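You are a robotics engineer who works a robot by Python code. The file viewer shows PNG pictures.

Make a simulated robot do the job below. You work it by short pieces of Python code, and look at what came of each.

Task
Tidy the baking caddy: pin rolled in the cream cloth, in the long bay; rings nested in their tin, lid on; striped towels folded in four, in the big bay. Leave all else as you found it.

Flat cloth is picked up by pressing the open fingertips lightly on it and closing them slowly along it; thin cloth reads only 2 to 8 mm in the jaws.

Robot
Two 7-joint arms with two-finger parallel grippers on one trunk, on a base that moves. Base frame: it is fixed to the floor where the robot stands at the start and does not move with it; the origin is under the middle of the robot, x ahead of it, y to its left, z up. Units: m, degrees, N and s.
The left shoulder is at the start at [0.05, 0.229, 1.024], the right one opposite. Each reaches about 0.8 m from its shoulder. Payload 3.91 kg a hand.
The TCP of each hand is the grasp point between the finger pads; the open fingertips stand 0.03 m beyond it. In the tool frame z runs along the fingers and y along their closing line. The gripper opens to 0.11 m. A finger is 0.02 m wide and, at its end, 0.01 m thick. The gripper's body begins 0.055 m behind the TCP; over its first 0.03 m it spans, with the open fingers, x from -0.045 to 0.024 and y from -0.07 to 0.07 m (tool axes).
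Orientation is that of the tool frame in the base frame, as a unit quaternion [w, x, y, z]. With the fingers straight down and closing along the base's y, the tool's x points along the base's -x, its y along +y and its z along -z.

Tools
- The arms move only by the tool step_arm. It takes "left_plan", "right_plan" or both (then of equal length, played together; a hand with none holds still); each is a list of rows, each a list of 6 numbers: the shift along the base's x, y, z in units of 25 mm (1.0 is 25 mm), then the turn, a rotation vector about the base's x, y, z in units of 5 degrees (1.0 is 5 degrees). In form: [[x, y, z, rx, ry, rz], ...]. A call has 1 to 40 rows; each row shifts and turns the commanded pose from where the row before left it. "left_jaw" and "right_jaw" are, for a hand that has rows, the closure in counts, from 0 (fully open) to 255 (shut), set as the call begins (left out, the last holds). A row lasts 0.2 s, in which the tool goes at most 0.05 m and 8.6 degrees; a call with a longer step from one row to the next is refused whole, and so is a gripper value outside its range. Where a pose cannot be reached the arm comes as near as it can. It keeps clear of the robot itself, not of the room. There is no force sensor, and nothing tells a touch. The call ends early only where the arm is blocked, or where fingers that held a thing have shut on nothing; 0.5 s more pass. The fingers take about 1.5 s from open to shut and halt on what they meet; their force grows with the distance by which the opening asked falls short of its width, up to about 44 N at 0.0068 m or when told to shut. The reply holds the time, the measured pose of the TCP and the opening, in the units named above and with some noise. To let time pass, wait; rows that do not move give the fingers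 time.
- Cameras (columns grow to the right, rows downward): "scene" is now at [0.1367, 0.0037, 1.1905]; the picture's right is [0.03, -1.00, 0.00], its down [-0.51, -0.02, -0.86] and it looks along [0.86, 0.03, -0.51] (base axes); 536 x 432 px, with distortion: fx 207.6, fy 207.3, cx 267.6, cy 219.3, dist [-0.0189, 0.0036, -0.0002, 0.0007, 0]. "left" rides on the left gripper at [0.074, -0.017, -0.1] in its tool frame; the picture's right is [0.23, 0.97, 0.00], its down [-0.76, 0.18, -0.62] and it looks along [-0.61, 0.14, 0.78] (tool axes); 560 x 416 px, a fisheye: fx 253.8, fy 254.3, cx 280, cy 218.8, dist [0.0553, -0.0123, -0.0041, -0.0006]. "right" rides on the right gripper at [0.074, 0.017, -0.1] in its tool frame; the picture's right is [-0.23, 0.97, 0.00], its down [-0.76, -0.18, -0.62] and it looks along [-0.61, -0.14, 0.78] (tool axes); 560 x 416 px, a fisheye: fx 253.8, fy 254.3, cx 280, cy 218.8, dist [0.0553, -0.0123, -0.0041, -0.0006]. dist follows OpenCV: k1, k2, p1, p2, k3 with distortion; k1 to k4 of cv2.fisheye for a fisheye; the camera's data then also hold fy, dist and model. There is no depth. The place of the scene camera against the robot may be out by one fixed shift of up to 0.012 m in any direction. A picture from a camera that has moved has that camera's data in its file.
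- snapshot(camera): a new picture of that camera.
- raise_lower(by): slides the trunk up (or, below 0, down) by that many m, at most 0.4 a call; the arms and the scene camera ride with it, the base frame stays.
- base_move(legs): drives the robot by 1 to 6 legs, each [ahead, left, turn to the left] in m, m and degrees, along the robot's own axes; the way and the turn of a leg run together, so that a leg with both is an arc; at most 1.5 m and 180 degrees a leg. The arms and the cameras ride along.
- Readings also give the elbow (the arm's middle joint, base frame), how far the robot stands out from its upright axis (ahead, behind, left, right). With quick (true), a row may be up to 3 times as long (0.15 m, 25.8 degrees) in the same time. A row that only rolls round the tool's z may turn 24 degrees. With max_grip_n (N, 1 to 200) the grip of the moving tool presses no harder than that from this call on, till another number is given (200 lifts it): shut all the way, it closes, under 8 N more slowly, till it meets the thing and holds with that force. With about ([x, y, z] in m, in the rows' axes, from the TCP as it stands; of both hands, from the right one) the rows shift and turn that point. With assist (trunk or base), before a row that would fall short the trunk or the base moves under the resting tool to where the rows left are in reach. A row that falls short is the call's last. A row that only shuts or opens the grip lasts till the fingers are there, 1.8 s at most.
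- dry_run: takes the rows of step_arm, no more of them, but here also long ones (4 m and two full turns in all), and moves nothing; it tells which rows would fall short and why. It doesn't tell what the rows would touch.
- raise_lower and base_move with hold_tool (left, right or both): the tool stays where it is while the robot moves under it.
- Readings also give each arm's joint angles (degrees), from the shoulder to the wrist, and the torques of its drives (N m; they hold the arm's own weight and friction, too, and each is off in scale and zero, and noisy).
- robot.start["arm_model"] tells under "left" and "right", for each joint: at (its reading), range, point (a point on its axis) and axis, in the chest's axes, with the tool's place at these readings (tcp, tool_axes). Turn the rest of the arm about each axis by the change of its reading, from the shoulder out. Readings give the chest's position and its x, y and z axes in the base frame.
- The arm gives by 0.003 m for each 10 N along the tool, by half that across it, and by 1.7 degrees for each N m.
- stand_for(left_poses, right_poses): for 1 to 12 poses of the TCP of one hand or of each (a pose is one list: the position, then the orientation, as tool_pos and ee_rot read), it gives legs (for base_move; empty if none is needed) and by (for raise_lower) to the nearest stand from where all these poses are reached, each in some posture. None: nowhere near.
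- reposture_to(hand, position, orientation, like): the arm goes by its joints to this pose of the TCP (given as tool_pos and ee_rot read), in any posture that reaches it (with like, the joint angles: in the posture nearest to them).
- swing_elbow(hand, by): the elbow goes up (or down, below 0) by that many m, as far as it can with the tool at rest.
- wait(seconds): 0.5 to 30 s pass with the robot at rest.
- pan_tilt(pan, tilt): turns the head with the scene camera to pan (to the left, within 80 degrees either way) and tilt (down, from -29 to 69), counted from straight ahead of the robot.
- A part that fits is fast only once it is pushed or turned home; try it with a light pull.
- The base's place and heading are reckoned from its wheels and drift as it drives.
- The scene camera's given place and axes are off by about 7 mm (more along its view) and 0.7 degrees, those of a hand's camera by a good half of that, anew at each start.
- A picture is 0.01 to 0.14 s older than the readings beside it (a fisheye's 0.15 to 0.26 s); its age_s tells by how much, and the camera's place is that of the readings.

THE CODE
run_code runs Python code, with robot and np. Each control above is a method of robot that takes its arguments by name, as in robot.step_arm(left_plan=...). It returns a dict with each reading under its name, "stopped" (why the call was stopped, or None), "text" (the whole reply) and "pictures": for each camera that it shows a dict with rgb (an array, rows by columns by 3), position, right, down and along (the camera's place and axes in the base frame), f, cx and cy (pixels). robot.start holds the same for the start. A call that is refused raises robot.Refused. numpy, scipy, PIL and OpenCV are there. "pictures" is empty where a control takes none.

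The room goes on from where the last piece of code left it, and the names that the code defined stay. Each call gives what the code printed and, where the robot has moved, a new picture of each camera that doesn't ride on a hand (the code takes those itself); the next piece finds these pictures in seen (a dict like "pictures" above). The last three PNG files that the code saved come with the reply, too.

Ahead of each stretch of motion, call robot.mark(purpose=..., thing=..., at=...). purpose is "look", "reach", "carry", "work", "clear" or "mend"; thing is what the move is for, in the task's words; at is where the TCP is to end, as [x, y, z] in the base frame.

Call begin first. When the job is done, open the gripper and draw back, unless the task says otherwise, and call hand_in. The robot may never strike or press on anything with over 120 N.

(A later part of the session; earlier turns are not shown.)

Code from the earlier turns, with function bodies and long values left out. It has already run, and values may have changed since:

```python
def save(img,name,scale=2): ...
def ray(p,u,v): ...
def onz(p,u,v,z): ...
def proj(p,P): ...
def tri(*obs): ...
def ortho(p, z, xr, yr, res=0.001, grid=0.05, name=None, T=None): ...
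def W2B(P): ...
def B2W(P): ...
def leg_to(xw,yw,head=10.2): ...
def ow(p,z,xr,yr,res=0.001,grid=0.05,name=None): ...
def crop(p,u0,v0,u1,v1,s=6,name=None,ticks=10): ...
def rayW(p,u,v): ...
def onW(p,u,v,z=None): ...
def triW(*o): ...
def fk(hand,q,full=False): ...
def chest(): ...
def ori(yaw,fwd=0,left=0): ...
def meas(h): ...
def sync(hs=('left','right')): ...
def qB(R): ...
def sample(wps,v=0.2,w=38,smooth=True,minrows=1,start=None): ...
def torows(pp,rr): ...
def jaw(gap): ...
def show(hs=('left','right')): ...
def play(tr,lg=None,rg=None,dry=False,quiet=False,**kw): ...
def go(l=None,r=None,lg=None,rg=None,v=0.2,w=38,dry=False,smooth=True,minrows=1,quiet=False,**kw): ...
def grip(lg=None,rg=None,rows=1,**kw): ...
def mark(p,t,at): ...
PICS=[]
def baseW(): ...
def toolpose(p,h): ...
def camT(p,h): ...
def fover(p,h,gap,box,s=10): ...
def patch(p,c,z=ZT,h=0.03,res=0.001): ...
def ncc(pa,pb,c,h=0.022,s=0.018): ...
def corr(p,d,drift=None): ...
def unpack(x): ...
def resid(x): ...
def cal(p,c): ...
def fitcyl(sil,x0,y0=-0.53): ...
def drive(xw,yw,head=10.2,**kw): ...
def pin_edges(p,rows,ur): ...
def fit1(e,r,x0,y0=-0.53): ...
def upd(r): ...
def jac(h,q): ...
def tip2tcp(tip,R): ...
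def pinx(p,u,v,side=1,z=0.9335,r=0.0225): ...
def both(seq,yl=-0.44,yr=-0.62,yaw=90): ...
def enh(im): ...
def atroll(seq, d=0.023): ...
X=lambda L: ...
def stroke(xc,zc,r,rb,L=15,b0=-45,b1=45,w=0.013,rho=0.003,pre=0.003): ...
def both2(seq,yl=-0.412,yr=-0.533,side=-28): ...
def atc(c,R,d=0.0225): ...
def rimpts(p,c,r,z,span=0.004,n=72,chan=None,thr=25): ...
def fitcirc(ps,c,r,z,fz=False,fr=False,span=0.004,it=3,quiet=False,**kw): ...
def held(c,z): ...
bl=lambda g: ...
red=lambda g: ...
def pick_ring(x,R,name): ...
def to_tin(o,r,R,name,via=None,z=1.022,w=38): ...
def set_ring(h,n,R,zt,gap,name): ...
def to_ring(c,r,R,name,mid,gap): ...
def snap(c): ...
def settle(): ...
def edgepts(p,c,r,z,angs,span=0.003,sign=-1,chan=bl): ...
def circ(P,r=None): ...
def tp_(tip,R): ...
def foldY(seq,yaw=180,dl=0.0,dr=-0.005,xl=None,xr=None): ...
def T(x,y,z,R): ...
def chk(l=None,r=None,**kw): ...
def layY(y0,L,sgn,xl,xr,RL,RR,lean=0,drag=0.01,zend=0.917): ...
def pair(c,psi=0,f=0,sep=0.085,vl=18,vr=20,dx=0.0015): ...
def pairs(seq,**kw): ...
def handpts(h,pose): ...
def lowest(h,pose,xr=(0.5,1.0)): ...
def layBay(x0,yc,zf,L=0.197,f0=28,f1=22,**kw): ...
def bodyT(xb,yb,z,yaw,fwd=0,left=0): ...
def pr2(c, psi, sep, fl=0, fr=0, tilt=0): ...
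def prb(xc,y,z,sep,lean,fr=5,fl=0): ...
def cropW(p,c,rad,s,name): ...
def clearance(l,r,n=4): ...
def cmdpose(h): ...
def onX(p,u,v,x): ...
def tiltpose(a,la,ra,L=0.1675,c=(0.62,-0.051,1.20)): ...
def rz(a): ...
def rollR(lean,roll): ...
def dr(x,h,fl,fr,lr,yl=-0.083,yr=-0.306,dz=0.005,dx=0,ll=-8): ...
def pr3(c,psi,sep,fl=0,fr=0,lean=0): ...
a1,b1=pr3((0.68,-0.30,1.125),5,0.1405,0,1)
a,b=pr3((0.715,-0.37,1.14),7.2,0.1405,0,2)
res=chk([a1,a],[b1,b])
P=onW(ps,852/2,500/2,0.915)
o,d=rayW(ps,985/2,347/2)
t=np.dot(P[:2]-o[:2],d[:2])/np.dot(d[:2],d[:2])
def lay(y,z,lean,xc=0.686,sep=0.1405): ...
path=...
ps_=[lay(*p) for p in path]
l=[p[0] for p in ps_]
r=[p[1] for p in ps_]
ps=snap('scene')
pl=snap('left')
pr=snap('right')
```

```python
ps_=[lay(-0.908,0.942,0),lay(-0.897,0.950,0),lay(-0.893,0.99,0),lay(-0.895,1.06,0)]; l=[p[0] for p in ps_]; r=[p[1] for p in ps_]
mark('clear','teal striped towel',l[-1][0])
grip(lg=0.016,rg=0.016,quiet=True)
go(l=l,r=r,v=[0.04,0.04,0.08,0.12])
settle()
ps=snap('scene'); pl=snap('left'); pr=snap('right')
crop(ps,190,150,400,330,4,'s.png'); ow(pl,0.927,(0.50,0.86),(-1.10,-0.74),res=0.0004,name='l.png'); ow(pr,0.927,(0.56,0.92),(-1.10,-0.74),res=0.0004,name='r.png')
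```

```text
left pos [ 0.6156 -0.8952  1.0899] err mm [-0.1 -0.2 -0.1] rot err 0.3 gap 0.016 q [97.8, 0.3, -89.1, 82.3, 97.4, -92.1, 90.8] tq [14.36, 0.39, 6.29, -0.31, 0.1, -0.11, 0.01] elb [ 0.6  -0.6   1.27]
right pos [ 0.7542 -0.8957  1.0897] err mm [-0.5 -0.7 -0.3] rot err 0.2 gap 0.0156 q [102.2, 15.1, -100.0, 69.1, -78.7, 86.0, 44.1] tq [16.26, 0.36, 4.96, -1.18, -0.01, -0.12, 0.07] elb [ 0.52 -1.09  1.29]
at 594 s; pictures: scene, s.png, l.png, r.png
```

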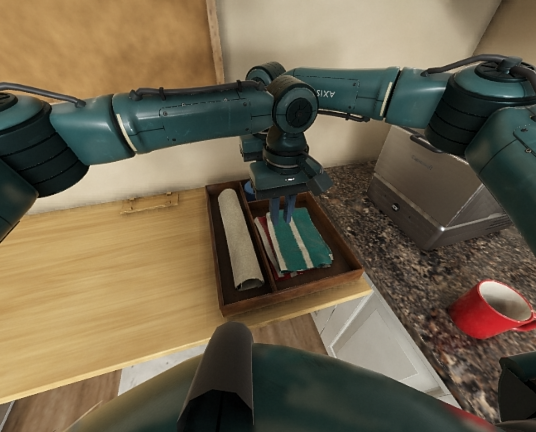

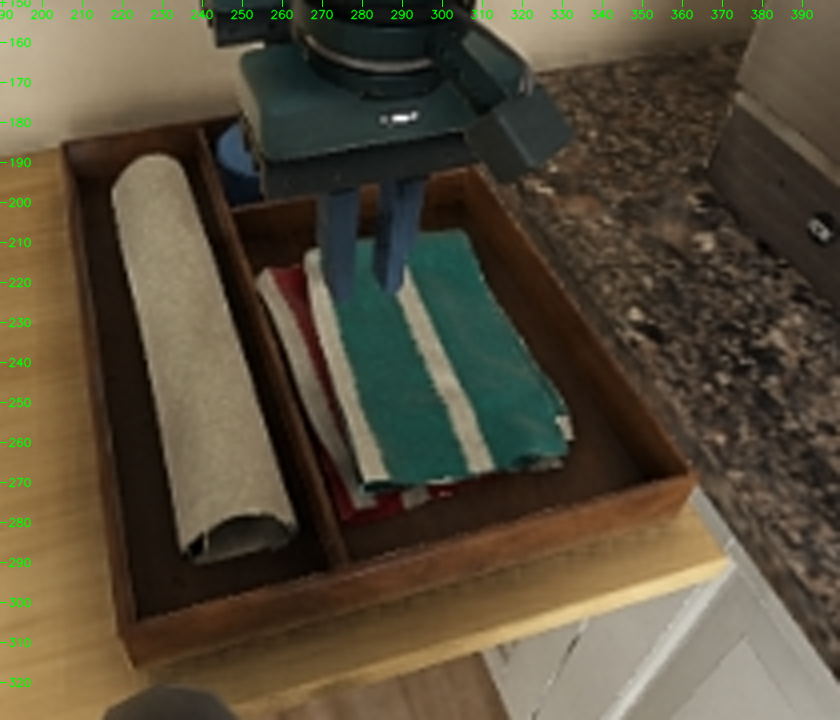

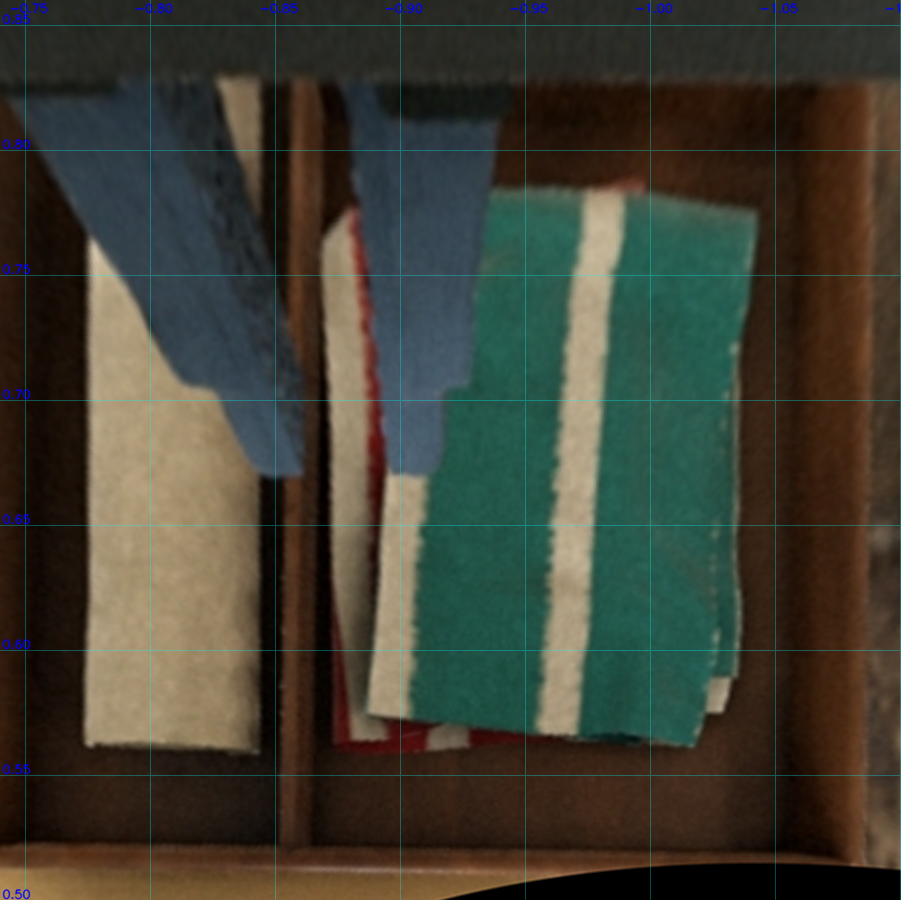

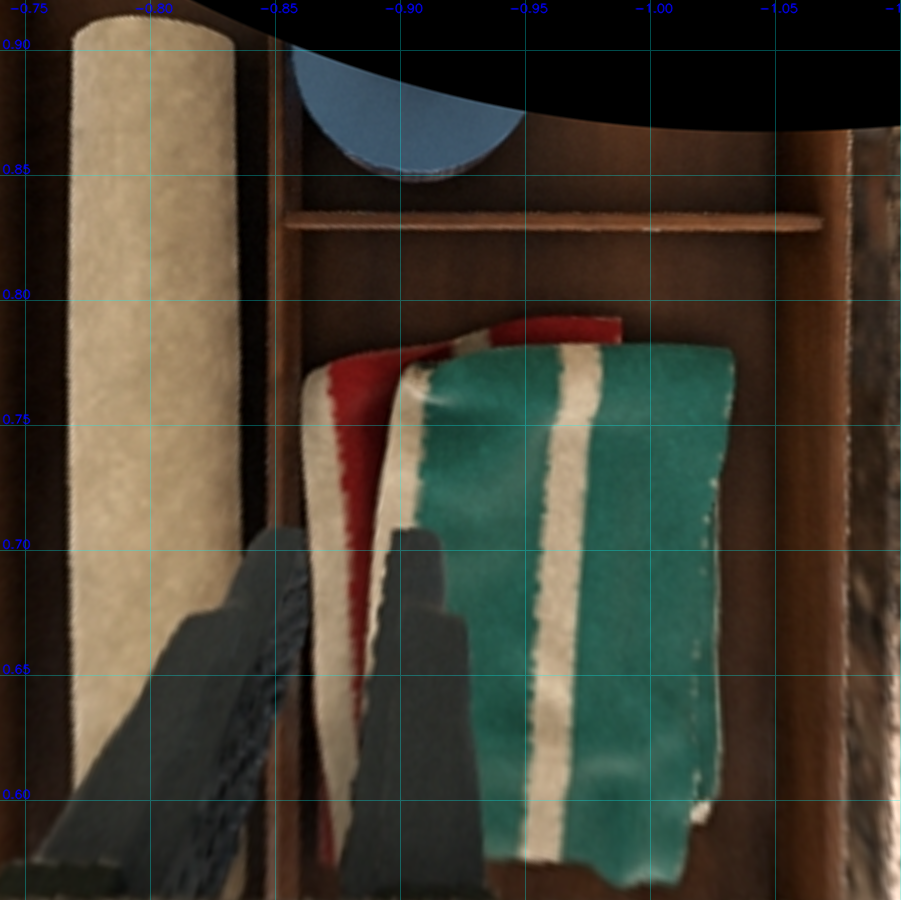

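```python
import cv2
Yc=np.array([0.91,0.11,0.93])
cand=[]
for i,p in enumerate(PICS):
    pos=B2W(np.array(p['position'])); d=np.linalg.norm(pos-Yc)
    try: u,v=proj(p,W2B(Yc))[:2]
    except Exception as e: continue
    H,Wd=p['rgb'].shape[:2]
    al=np.dot(np.array(p['along']),W2B(Yc)-np.array(p['position']))/d
    if al>0.3 and 20<u<Wd-20 and 20<v<H-20:
        rgb=p['rgb'].astype(int); m=(rgb[...,0]>130)&(rgb[...,1]>100)&(rgb[...,2]<0.3*rgb[...,0])
        u0,v0=int(u),int(v); n=m[max(0,v0-70):v0+70,max(0,u0-70):u0+70].sum()
        cand.append((n,i,round(d,2),pos.round(2),H))
cand.sort(key=lambda c:-c[0])
for c in cand[:16]: print(c)
```

```text
(np.int64(4620), 127, np.float64(0.27), array([ 0.78, -0.05,  1.09]), 416)
(np.int64(4603), 210, np.float64(0.35), array([0.77, 0.23, 1.22]), 416)
(np.int64(4075), 131, np.float64(0.27), array([ 0.78, -0.05,  1.09]), 416)
(np.int64(3318), 120, np.float64(0.24), array([ 0.77, -0.05,  1.04]), 416)
(np.int64(3005), 124, np.float64(0.35), array([ 0.77, -0.13,  1.13]), 416)
(np.int64(2971), 262, np.float64(0.51), array([0.6 , 0.02, 1.33]), 416)
(np.int64(2807), 266, np.float64(0.51), array([0.6 , 0.02, 1.33]), 416)
(np.int64(2618), 122, np.float64(0.25), array([ 0.77, -0.06,  1.04]), 416)
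(np.int64(2098), 270, np.float64(0.47), array([ 0.64, -0.2 ,  1.15]), 416)
(np.int64(1980), 269, np.float64(0.55), array([ 0.6 , -0.08,  1.35]), 416)
(np.int64(1970), 275, np.float64(0.5), array([ 0.61, -0.24,  1.12]), 416)
(np.int64(1848), 279, np.float64(0.49), array([ 0.65, -0.2 ,  1.2 ]), 416)
(np.int64(1754), 178, np.float64(0.44), array([ 0.73, -0.27,  1.05]), 416)
(np.int64(1634), 244, np.float64(0.61), array([ 0.69, -0.17,  1.43]), 416)
(np.int64(1618), 303, np.float64(0.44), array([0.5 , 0.01, 1.06]), 416)
(np.int64(1594), 273, np.float64(0.54), array([ 0.64, -0.29,  1.16]), 416)
at 594 s; pictures: none, as the robot has not moved
```

```python
print(cropW(PICS[210],Yc,100,5,'a.png')); print(cropW(PICS[127],Yc,110,5,'b.png')); print(cropW(PICS[262],Yc,70,7,'c.png'))
```

```text
(331, 0, 531, 191)
(369, 43, 560, 263)
(398, 0, 538, 131)
at 594 s; pictures: a.png, b.png, c.png
```

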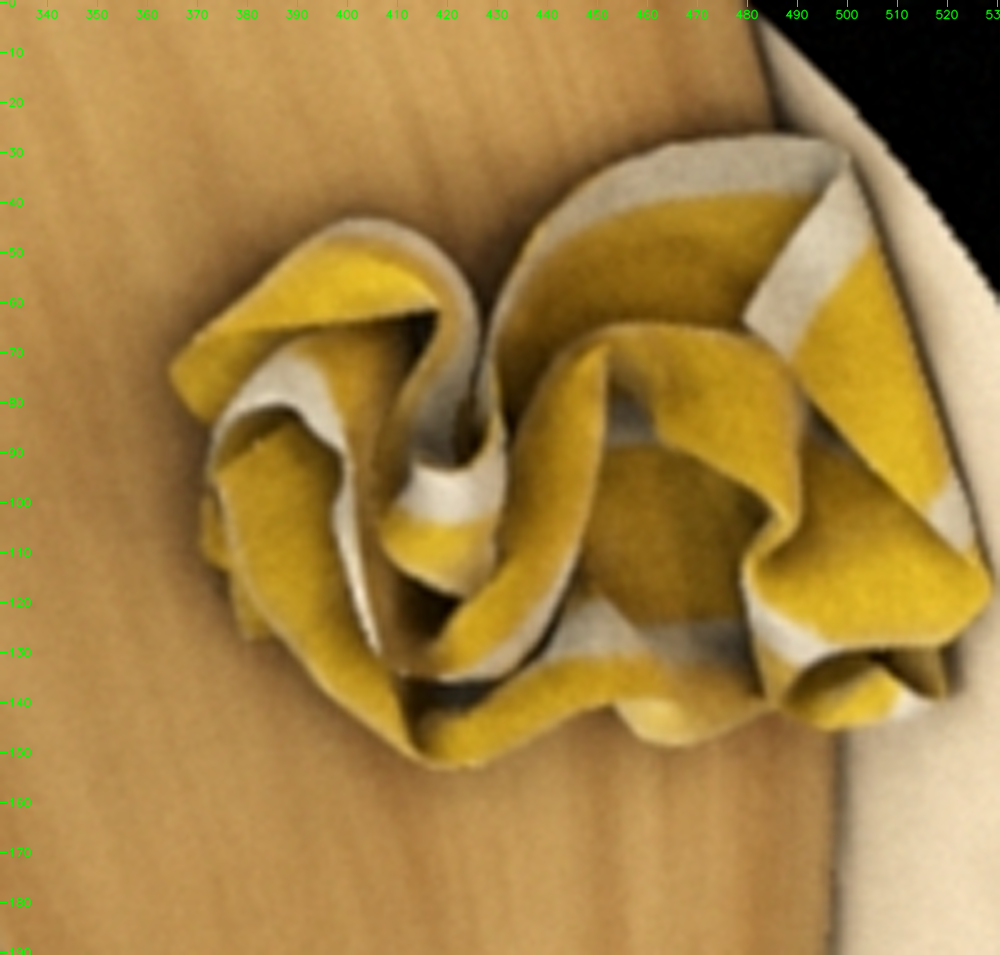

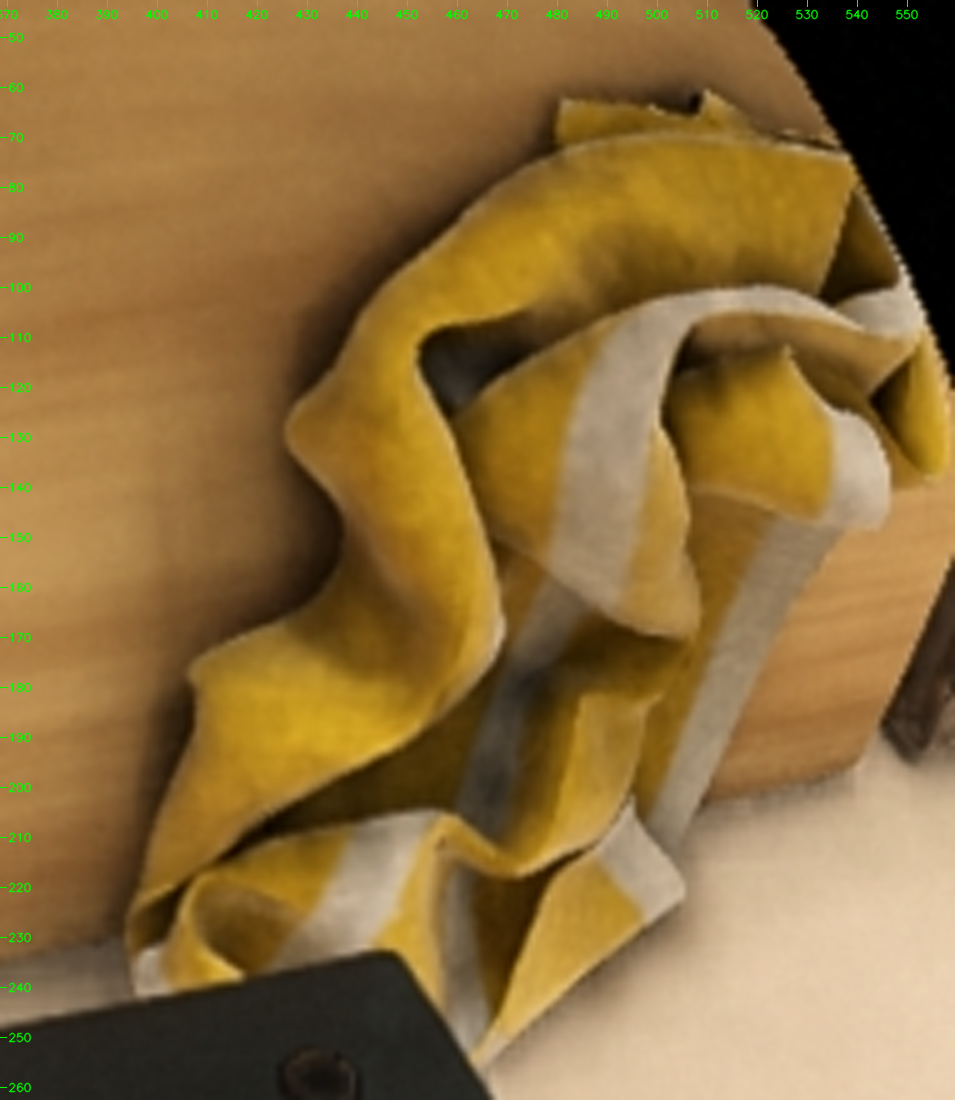

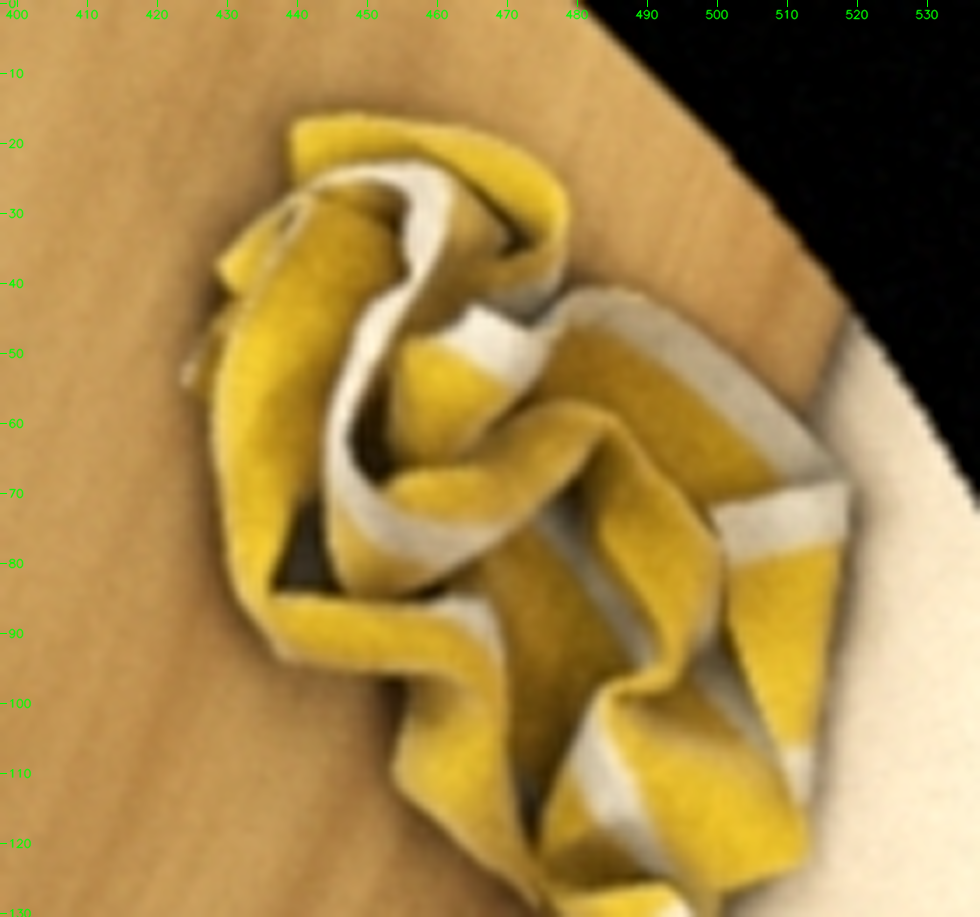

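```python
A_,B_,C_=PICS[210],PICS[127],PICS[262]
print('corner',triW((A_,479.5,63.5),(B_,495,203),(C_,499.5,72)))
print('fold white edge',triW((A_,501,30),(B_,505.5,222),(C_,519,68.5)))
print('stripe border short edge',triW((A_,489,71),(B_,487,212.5),(C_,501.5,81)))
print('stripe border fold',triW((A_,505.5,46),(B_,497,227),(C_,517.5,77.5)))
print('stripe1 short edge',triW((A_,516,101),(B_,467,249),(C_,509.5,106)))
print('ridge a',triW((A_,452,68),(B_,507,169),(C_,484,59)))
print('ridge b',triW((A_,485,69),(B_,498,183),(C_,500,78)))
print('ridge c',triW((A_,482,112),(B_,457,206),(C_,484,99)))
print('near corner1',triW((A_,380,127),(B_,481,62.5)),'near corner2',triW((A_,371,108),(B_,510,61),(C_,423.5,54)))
print('fold nearleft',triW((A_,364,74),(C_,439.5,17)))
print('wall',onW(A_,497,170,0.909).round(3),onW(C_,516,52,0.909).round(3),onW(B_,530,197,0.909).round(3))
```

```text
corner (array([0.9668, 0.1319, 0.9521]), [0.0063, 0.0075, 0.007])
fold white edge (array([1.007 , 0.1656, 0.9549]), [0.0084, 0.0103, 0.0089])
stripe border short edge (array([0.9759, 0.1209, 0.9559]), [0.0072, 0.009, 0.0085])
stripe border fold (array([1.0056, 0.1472, 0.9599]), [0.0079, 0.0108, 0.0091])
stripe1 short edge (array([0.9947, 0.0871, 0.981 ]), [0.0067, 0.0094, 0.0082])
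ridge a (array([0.9273, 0.1346, 0.9474]), [0.0077, 0.0079, 0.0068])
ridge b (array([0.9568, 0.1257, 0.9583]), [0.0161, 0.0245, 0.0146])
ridge c (array([0.9549, 0.0736, 0.9568]), [0.0083, 0.0098, 0.0092])
near corner1 (array([0.8284, 0.0917, 0.932 ]), [0.0036, 0.0036]) near corner2 (array([0.8236, 0.1035, 0.9342]), [0.0157, 0.0126, 0.023])
fold nearleft (array([0.8369, 0.1558, 0.9146]), [0.0016, 0.0016])
wall [ 1.03  -0.071  0.909] [1.031 0.198 0.909] [1.018 0.267 0.909]
at 594 s; pictures: none, as the robot has not moved
```

```python
mark('reach','yellow striped towel',(0.80,0.10,1.05))
drive(0.222,-0.19,head=10.2)
show()
ps=snap('scene')
crop(ps,80,150,220,250,7,'s.png')
print([onW(ps,u,v,0.909).round(3) for u,v in [(60,352),(400,296)]])
```

```text
base (array([ 0.2317, -0.191 ]), 8.6) None [0.2622, -0.1427, 1.2248]
left pos [ 0.6476 -0.2827  1.0895] err mm [0. 0. 0.] rot err 0.0 gap 0.016 q [97.8, 0.2, -89.1, 82.3, 97.4, -92.0, 90.9] tq [14.44, 0.28, 6.12, -0.33, 0.09, -0.05, -0.06] elb [0.6  0.01 1.27]
right pos [ 0.7856 -0.2652  1.0896] err mm [0. 0. 0.] rot err 0.0 gap 0.0156 q [102.2, 15.0, -100.0, 69.1, -78.7, 86.0, 44.2] tq [15.93, 0.08, 5.45, -1.49, 0.01, -0.1, -0.05] elb [ 0.57 -0.49  1.29]
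[array([0.517, 0.169, 0.909]), array([ 0.514, -0.535,  0.909])]
at 599 s; pictures: scene, s.png
```

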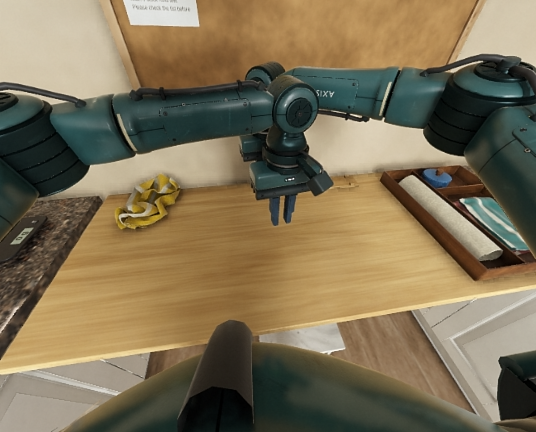

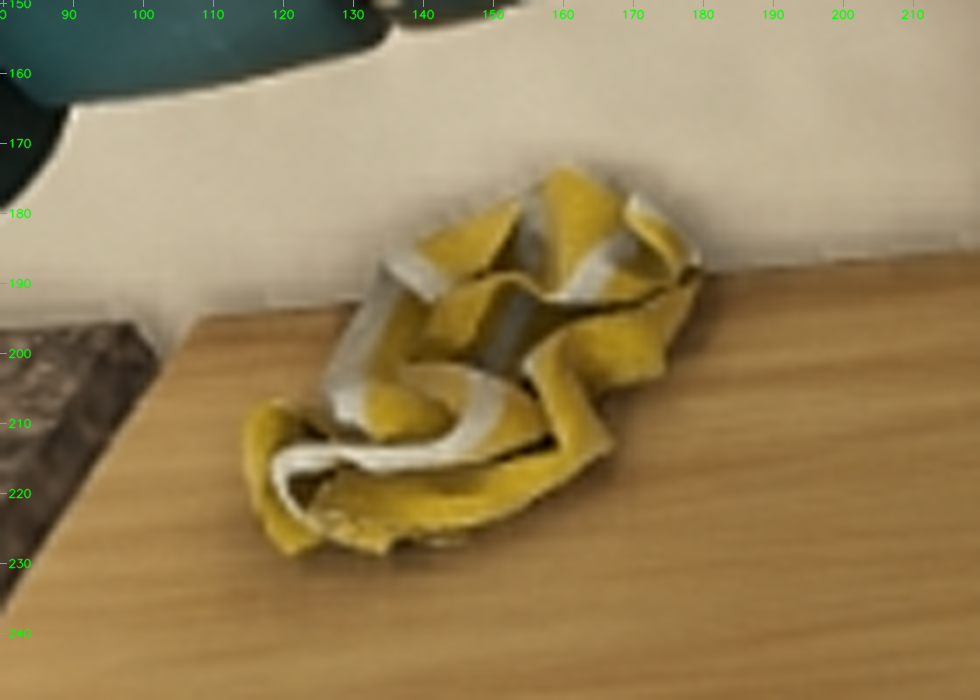

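```python
l=[T(0.66,-0.15,1.06,ori(155,5)),T(0.74,0.0,1.045,ori(125,12)),T(0.805,0.10,1.015,ori(100,15))]
res=chk(l); print(res,clearance(l,[cmdpose('right')]*3))
if res=='OK':
    mark('reach','yellow striped towel',l[-1][0])
    go(l=l,lg=0.05,v=0.2)
    settle()
    ps=snap('scene'); pl=snap('left')
    crop(pl,200,40,520,300,3,'l.png'); ow(pl,0.925,(0.76,1.04),(0.0,0.26),res=0.0003,grid=0.02,name='o.png')
```

```text
14 rows; every row is in reach
OK 0.032
left pos [0.797  0.0998 1.0441] err mm [-0.3 -0.2  0.1] rot err 0.2 gap 0.05 q [92.6, 52.8, -92.7, 89.3, 82.0, -77.7, -40.7] tq [13.62, -0.12, 6.46, 0.42, -0.16, 0.14, 0.04] elb [0.5  0.27 1.23]
at 603 s; pictures: scene, l.png, o.png
```

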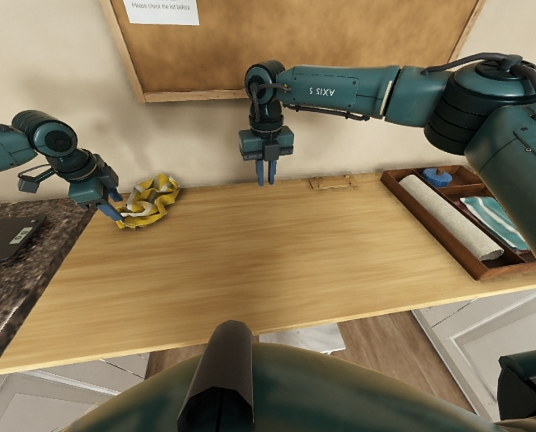

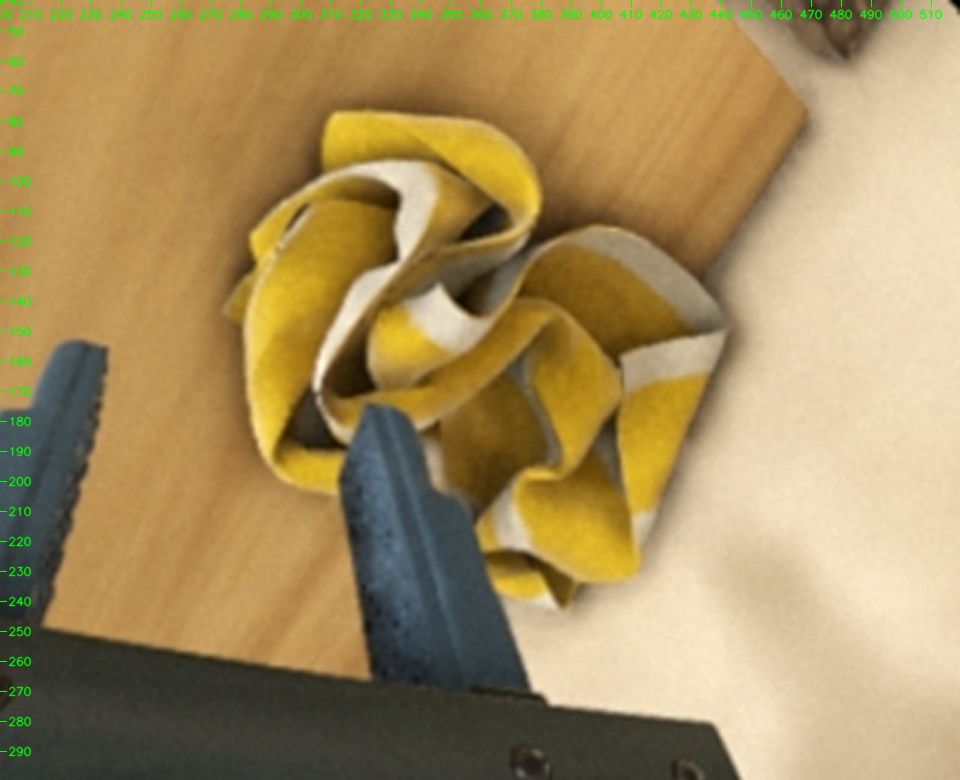

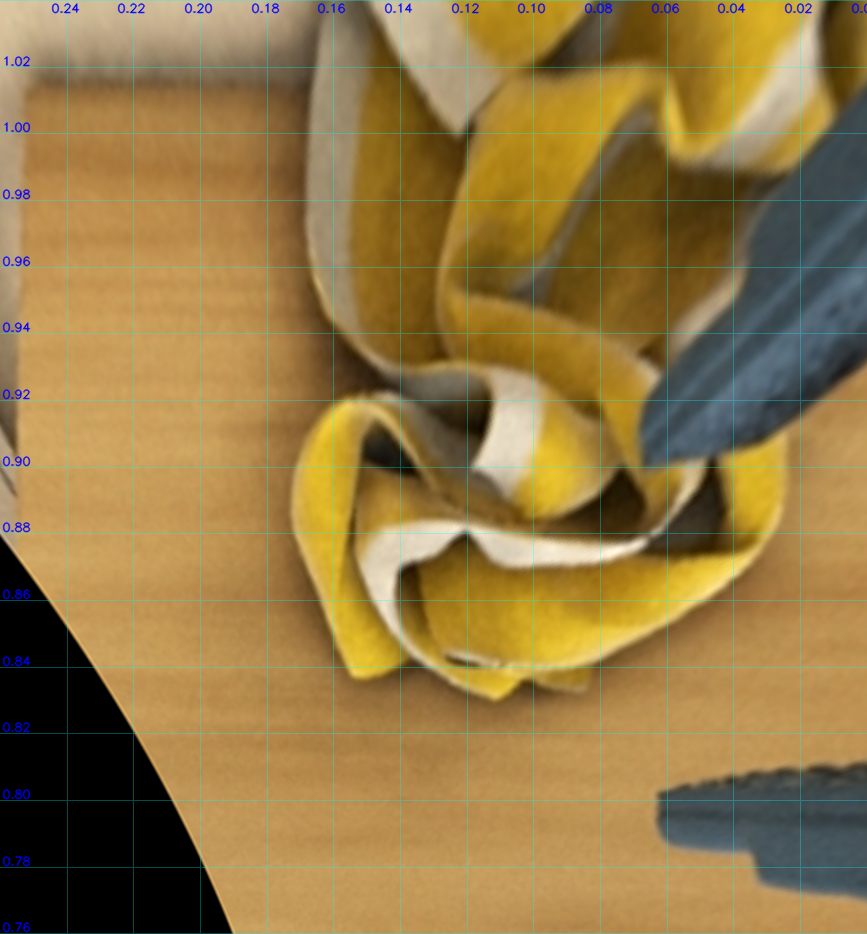

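```python
crop(pl,265,80,365,200,9,'l.png'); crop(PICS[-3],105,195,175,240,14,'s.png'); 
pr=snap('right'); print(cropW(pr,(0.86,0.11,0.93),50,9,'r.png'))
```

```text
(0, 83, 70, 183)
at 603 s; pictures: l.png, s.png, r.png
```

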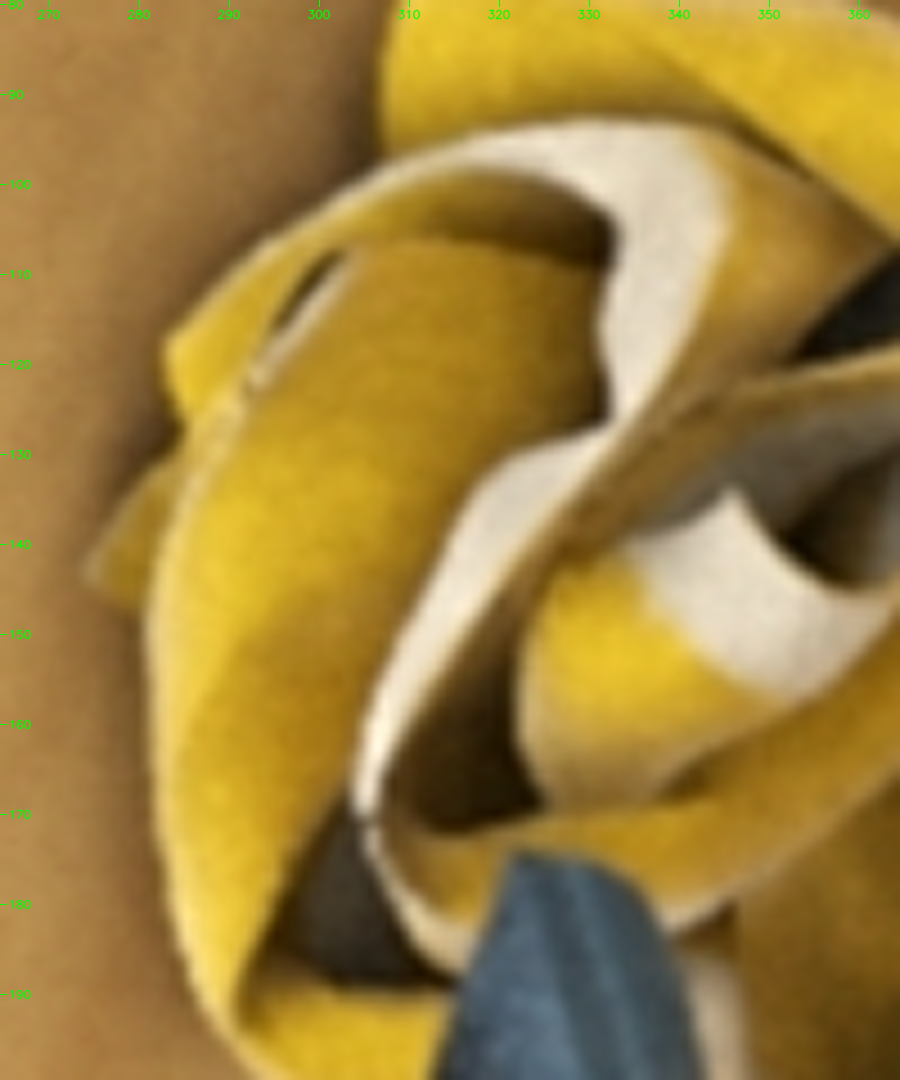

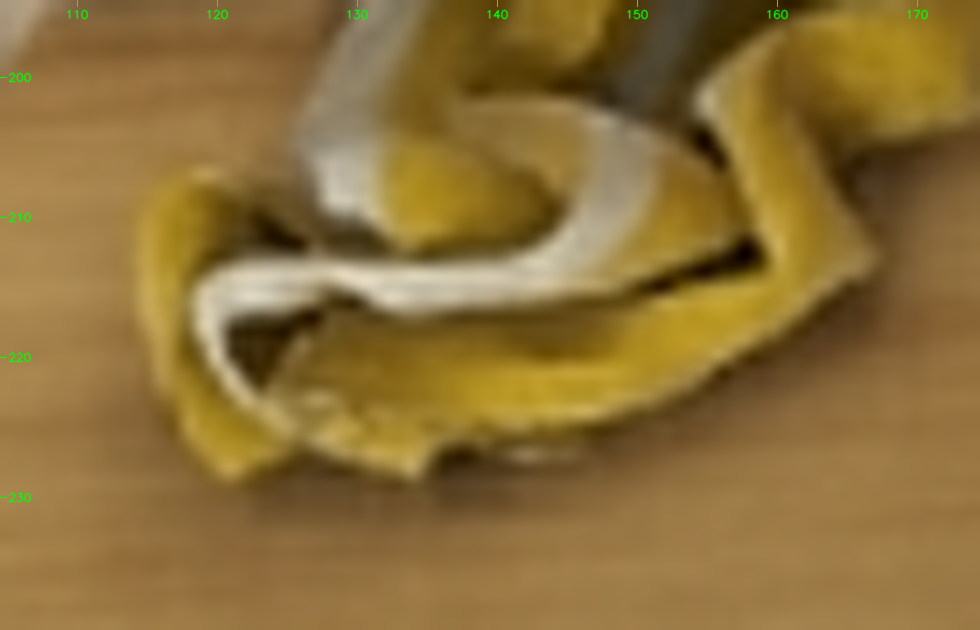

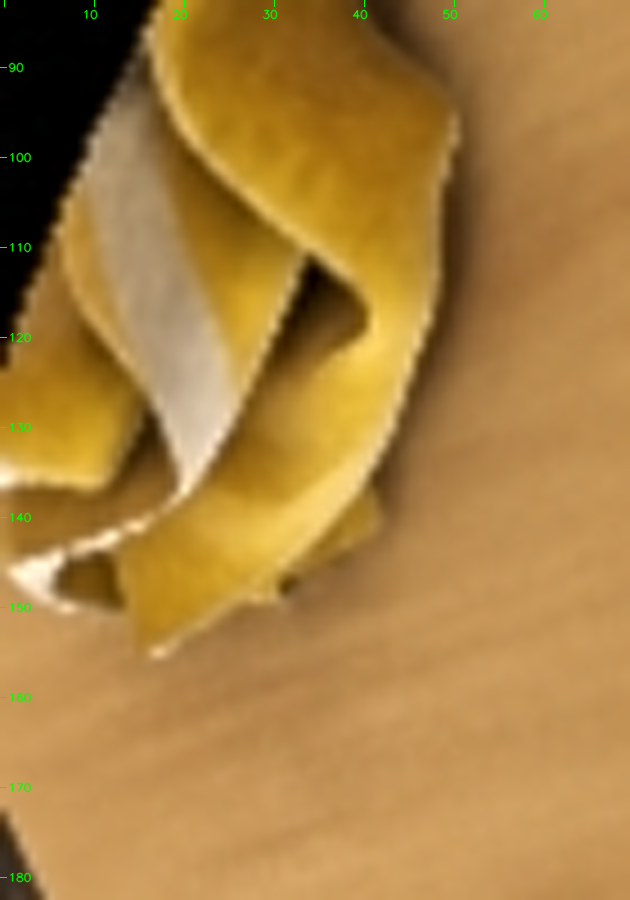

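```python
ps=PICS[-3]
print('p1',triW((pl,283,118),(ps,134,228)),triW((pl,283,118),(pr,30,149)))
print('corner',triW((pl,274,143),(ps,145,227)),triW((pl,274,143),(pr,42,140)))
print('ridge end',triW((pl,303,107),(ps,124,222)),triW((pl,303,107),(pr,17,155)))
print('white ridge',triW((pl,333,126),(ps,127,214)),triW((pl,305,168),(ps,144,214)))
print('white fold',triW((pl,309,78),(ps,121,228.5)))
for z in (0.915,0.93,0.945): print(z,[onW(pl,u,v,z).round(3) for u,v in [(281,150),(283,170),(312,148),(300,175)]])
```

```text
p1 (array([0.8294, 0.1117, 0.918 ]), [0.0042, 0.0042]) (array([0.831 , 0.1106, 0.9231]), [0.0001, 0.0001])
corner (array([0.8335, 0.0836, 0.9138]), [0.0044, 0.0044]) (array([0.8359, 0.0815, 0.916 ]), [0.0007, 0.0007])
ridge end (array([0.8336, 0.1316, 0.9401]), [0.0025, 0.0025]) (array([0.8344, 0.1297, 0.9397]), [0.0017, 0.0017])
white ridge (array([0.8618, 0.1283, 0.9473]), [0.0042, 0.0042]) (array([0.8587, 0.081 , 0.9443]), [0.0052, 0.0052])
white fold (array([0.8388, 0.1538, 0.9119]), [0.0033, 0.0033])
0.915 [array([0.847, 0.076, 0.915]), array([0.86 , 0.054, 0.915]), array([0.879, 0.088, 0.915]), array([0.882, 0.054, 0.915])]
0.93 [array([0.84 , 0.082, 0.93 ]), array([0.852, 0.062, 0.93 ]), array([0.869, 0.094, 0.93 ]), array([0.872, 0.062, 0.93 ])]
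0.945 [array([0.833, 0.089, 0.945]), array([0.844, 0.07 , 0.945]), array([0.86 , 0.099, 0.945]), array([0.863, 0.069, 0.945])]
at 603 s; pictures: none, as the robot has not moved
```

```python
Rg=ori(97,20)
l=[T(0.819,0.110,0.965,Rg),T(0.829,0.110,0.938,Rg),T(0.8355,0.110,0.9205,Rg)]
mark('reach','yellow striped towel',l[-1][0])
go(l=l,lg=0.038,v=[0.1,0.06,0.04])
settle()
pl=snap('left'); crop(pl,200,60,420,260,4,'l.png')
```

```text
left pos [0.8247 0.11   0.9498] err mm [-0.5 -0.   1.1] rot err 0.2 gap 0.038 q [81.8, 50.2, -95.4, 82.2, 73.8, -61.5, -44.4] tq [13.64, -0.13, 5.79, 0.07, -0.18, 0.32, -0.06] elb [0.51 0.26 1.19]
at 606 s; pictures: scene, l.png
```

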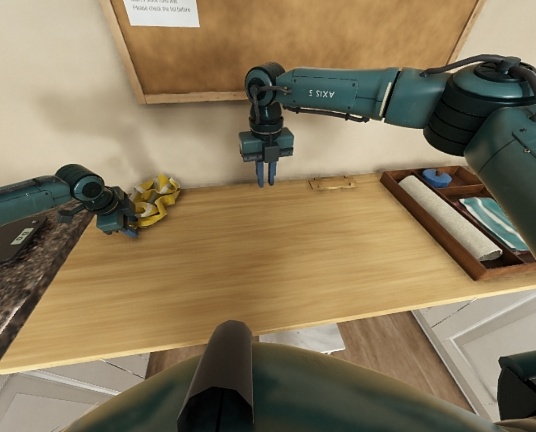

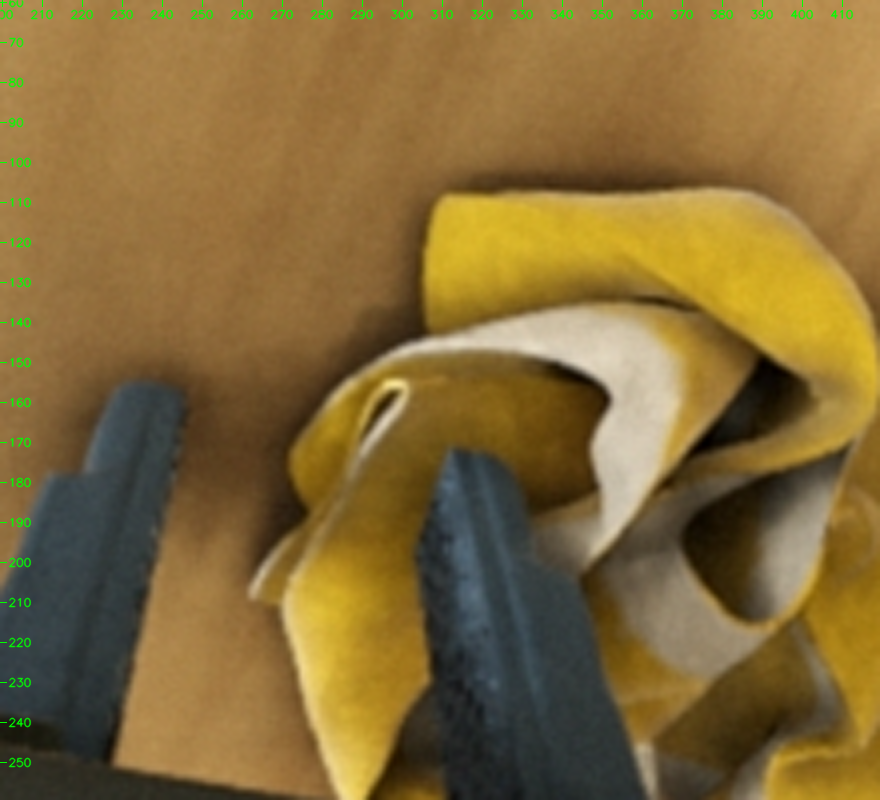

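```python
grip(lg=0,max_grip_n=30)
l=[T(0.815,0.10,0.99,ori(95,20,-5)),T(0.77,0.06,1.12,ori(92,18,-18)),T(0.70,0.0,1.27,ori(90,15,-32)),T(0.64,-0.06,1.40,ori(90,10,-45))]
r=[T(0.77,-0.28,1.07,ori(12,3,10)),T(0.73,-0.29,1.09,ori(35,3,35)),T(0.68,-0.29,1.11,ori(62,2,62)),T(0.64,-0.28,1.13,ori(90,0,88))]
res=chk(l,r); print(res,clearance(l,r))
if res=='OK' and meas('left') is not None:
    mark('carry','yellow striped towel',l[-1][0])
    go(l=l,r=r,rg=0.045,v=0.16)
    settle(); settle()
    ps=snap('scene'); pl=snap('left'); pr=snap('right')
    save(ps['rgb'],'s.png',2); save(pl['rgb'],'l.png',2); save(pr['rgb'],'r.png',2)
```

```text
left pos [0.8261 0.1095 0.9516] err mm [ 0.8 -0.5  2.9] rot err 0.2 gap 0.0024 q [81.9, 50.0, -95.3, 82.1, 73.8, -61.7, -44.4] tq [12.0, 1.11, 4.03, 0.7, 0.15, -0.23, 0.07] elb [0.51 0.26 1.19]
19 rows; every row is in reach
OK 0.284
left pos [ 0.6359 -0.0391  1.421 ] err mm [-0.4 -0.3  0.1] rot err 0.2 gap 0.0024 q [119.6, 49.3, -66.5, 88.7, 132.4, -91.0, -31.1] tq [11.31, -3.64, 4.66, -1.53, 0.35, 0.57, 0.04] elb [0.48 0.26 1.34]
right pos [ 0.6394 -0.3105  1.1315] err mm [-0.6 -0.6  0.5] rot err 0.3 gap 0.0448 q [45.8, 59.4, -51.4, 109.9, -27.2, 50.2, -80.9] tq [10.17, 3.39, 5.45, 1.63, 0.76, -0.15, 0.09] elb [ 0.4  -0.68  1.11]
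at 613 s; pictures: scene, s.png, l.png, r.png
```

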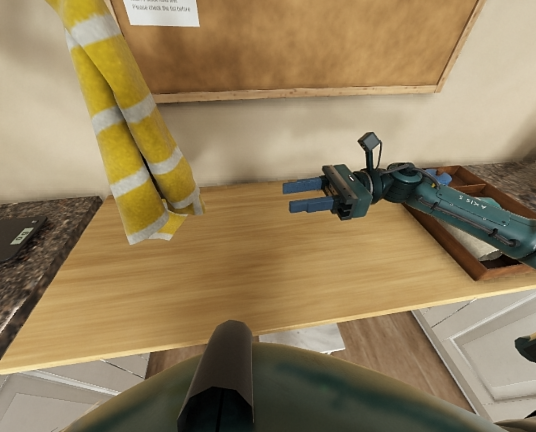

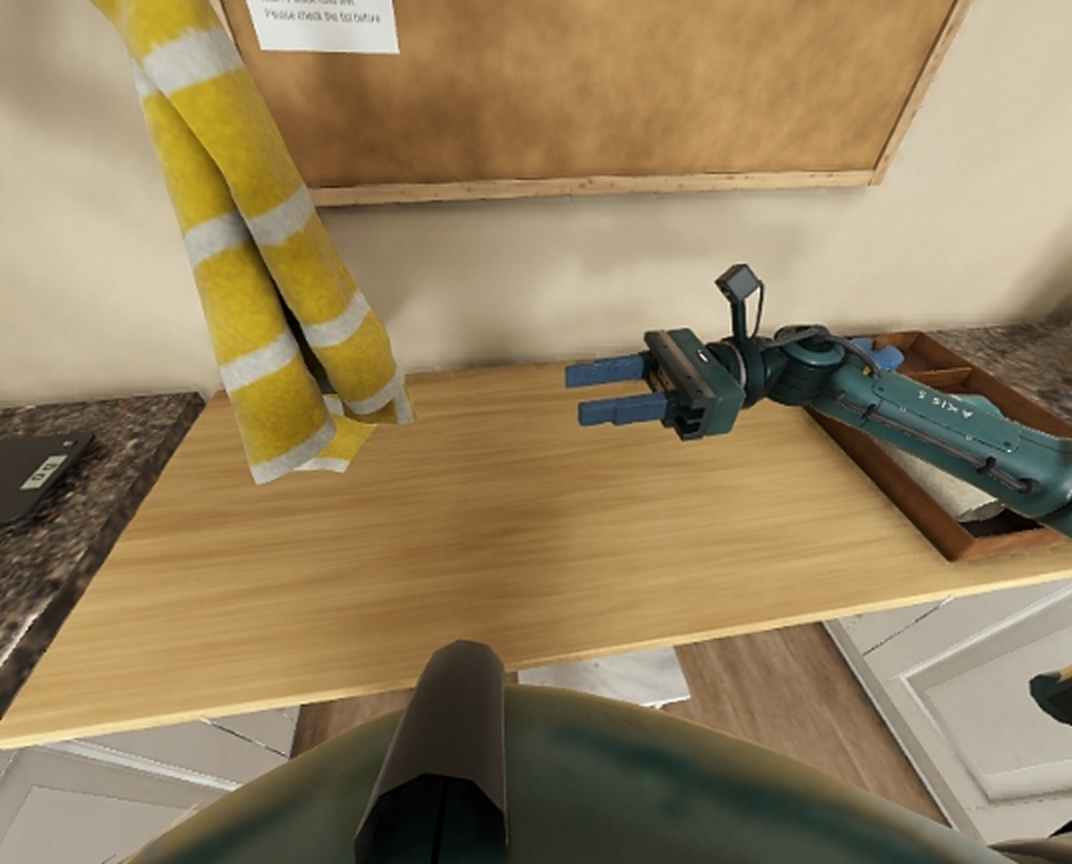

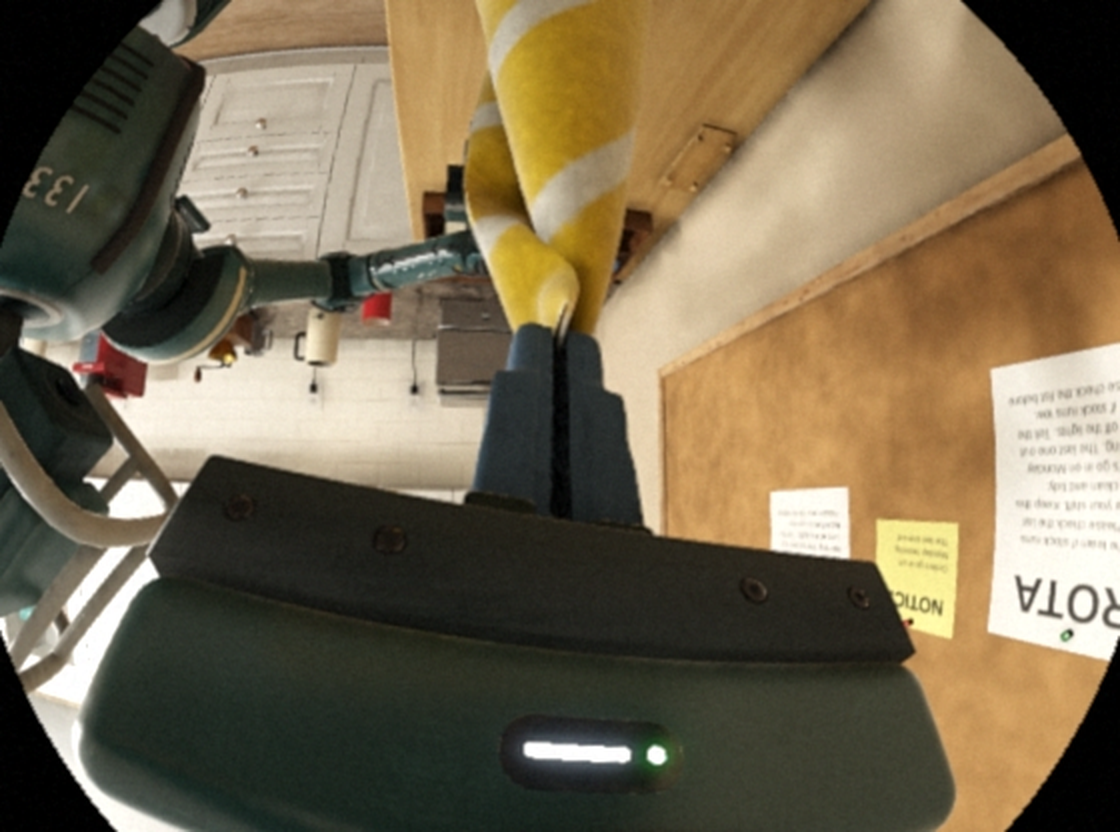

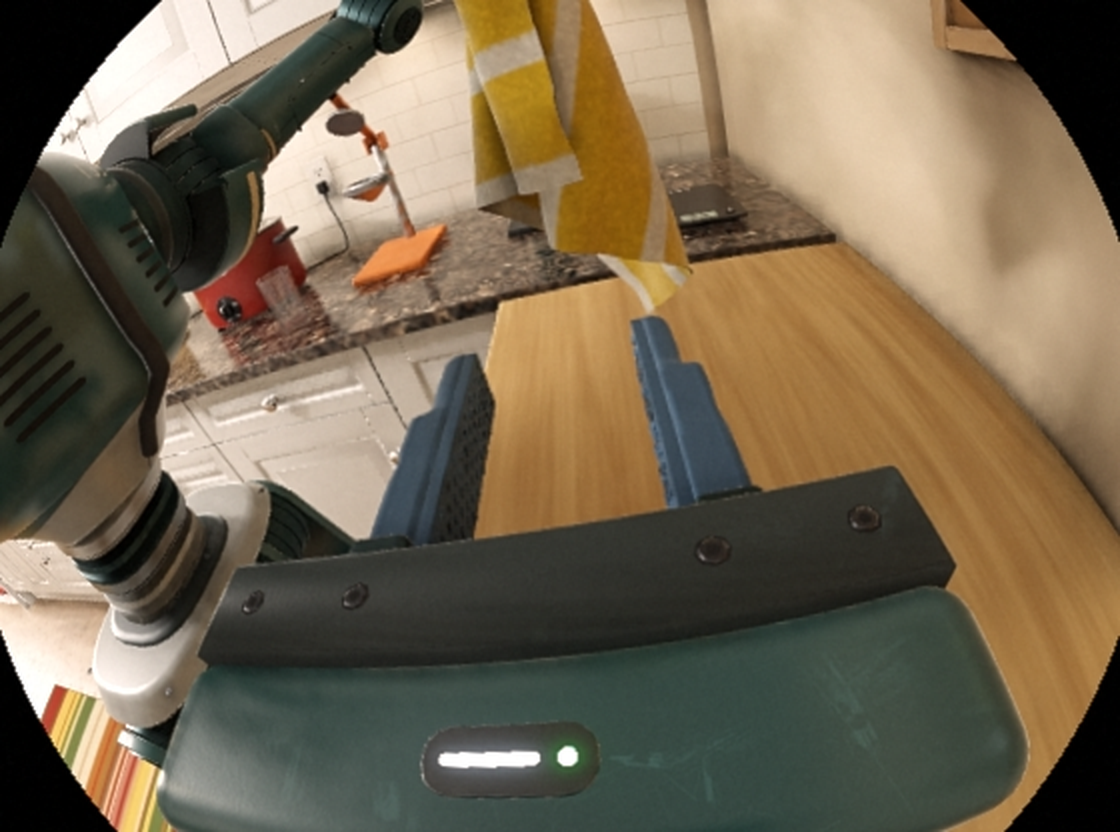

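```python
ps=snap('scene'); pr=snap('right')
crop(ps,60,60,260,270,5,'s.png'); crop(pr,200,0,380,170,6,'r.png')
```

```text
at 617 s; pictures: s.png, r.png
```

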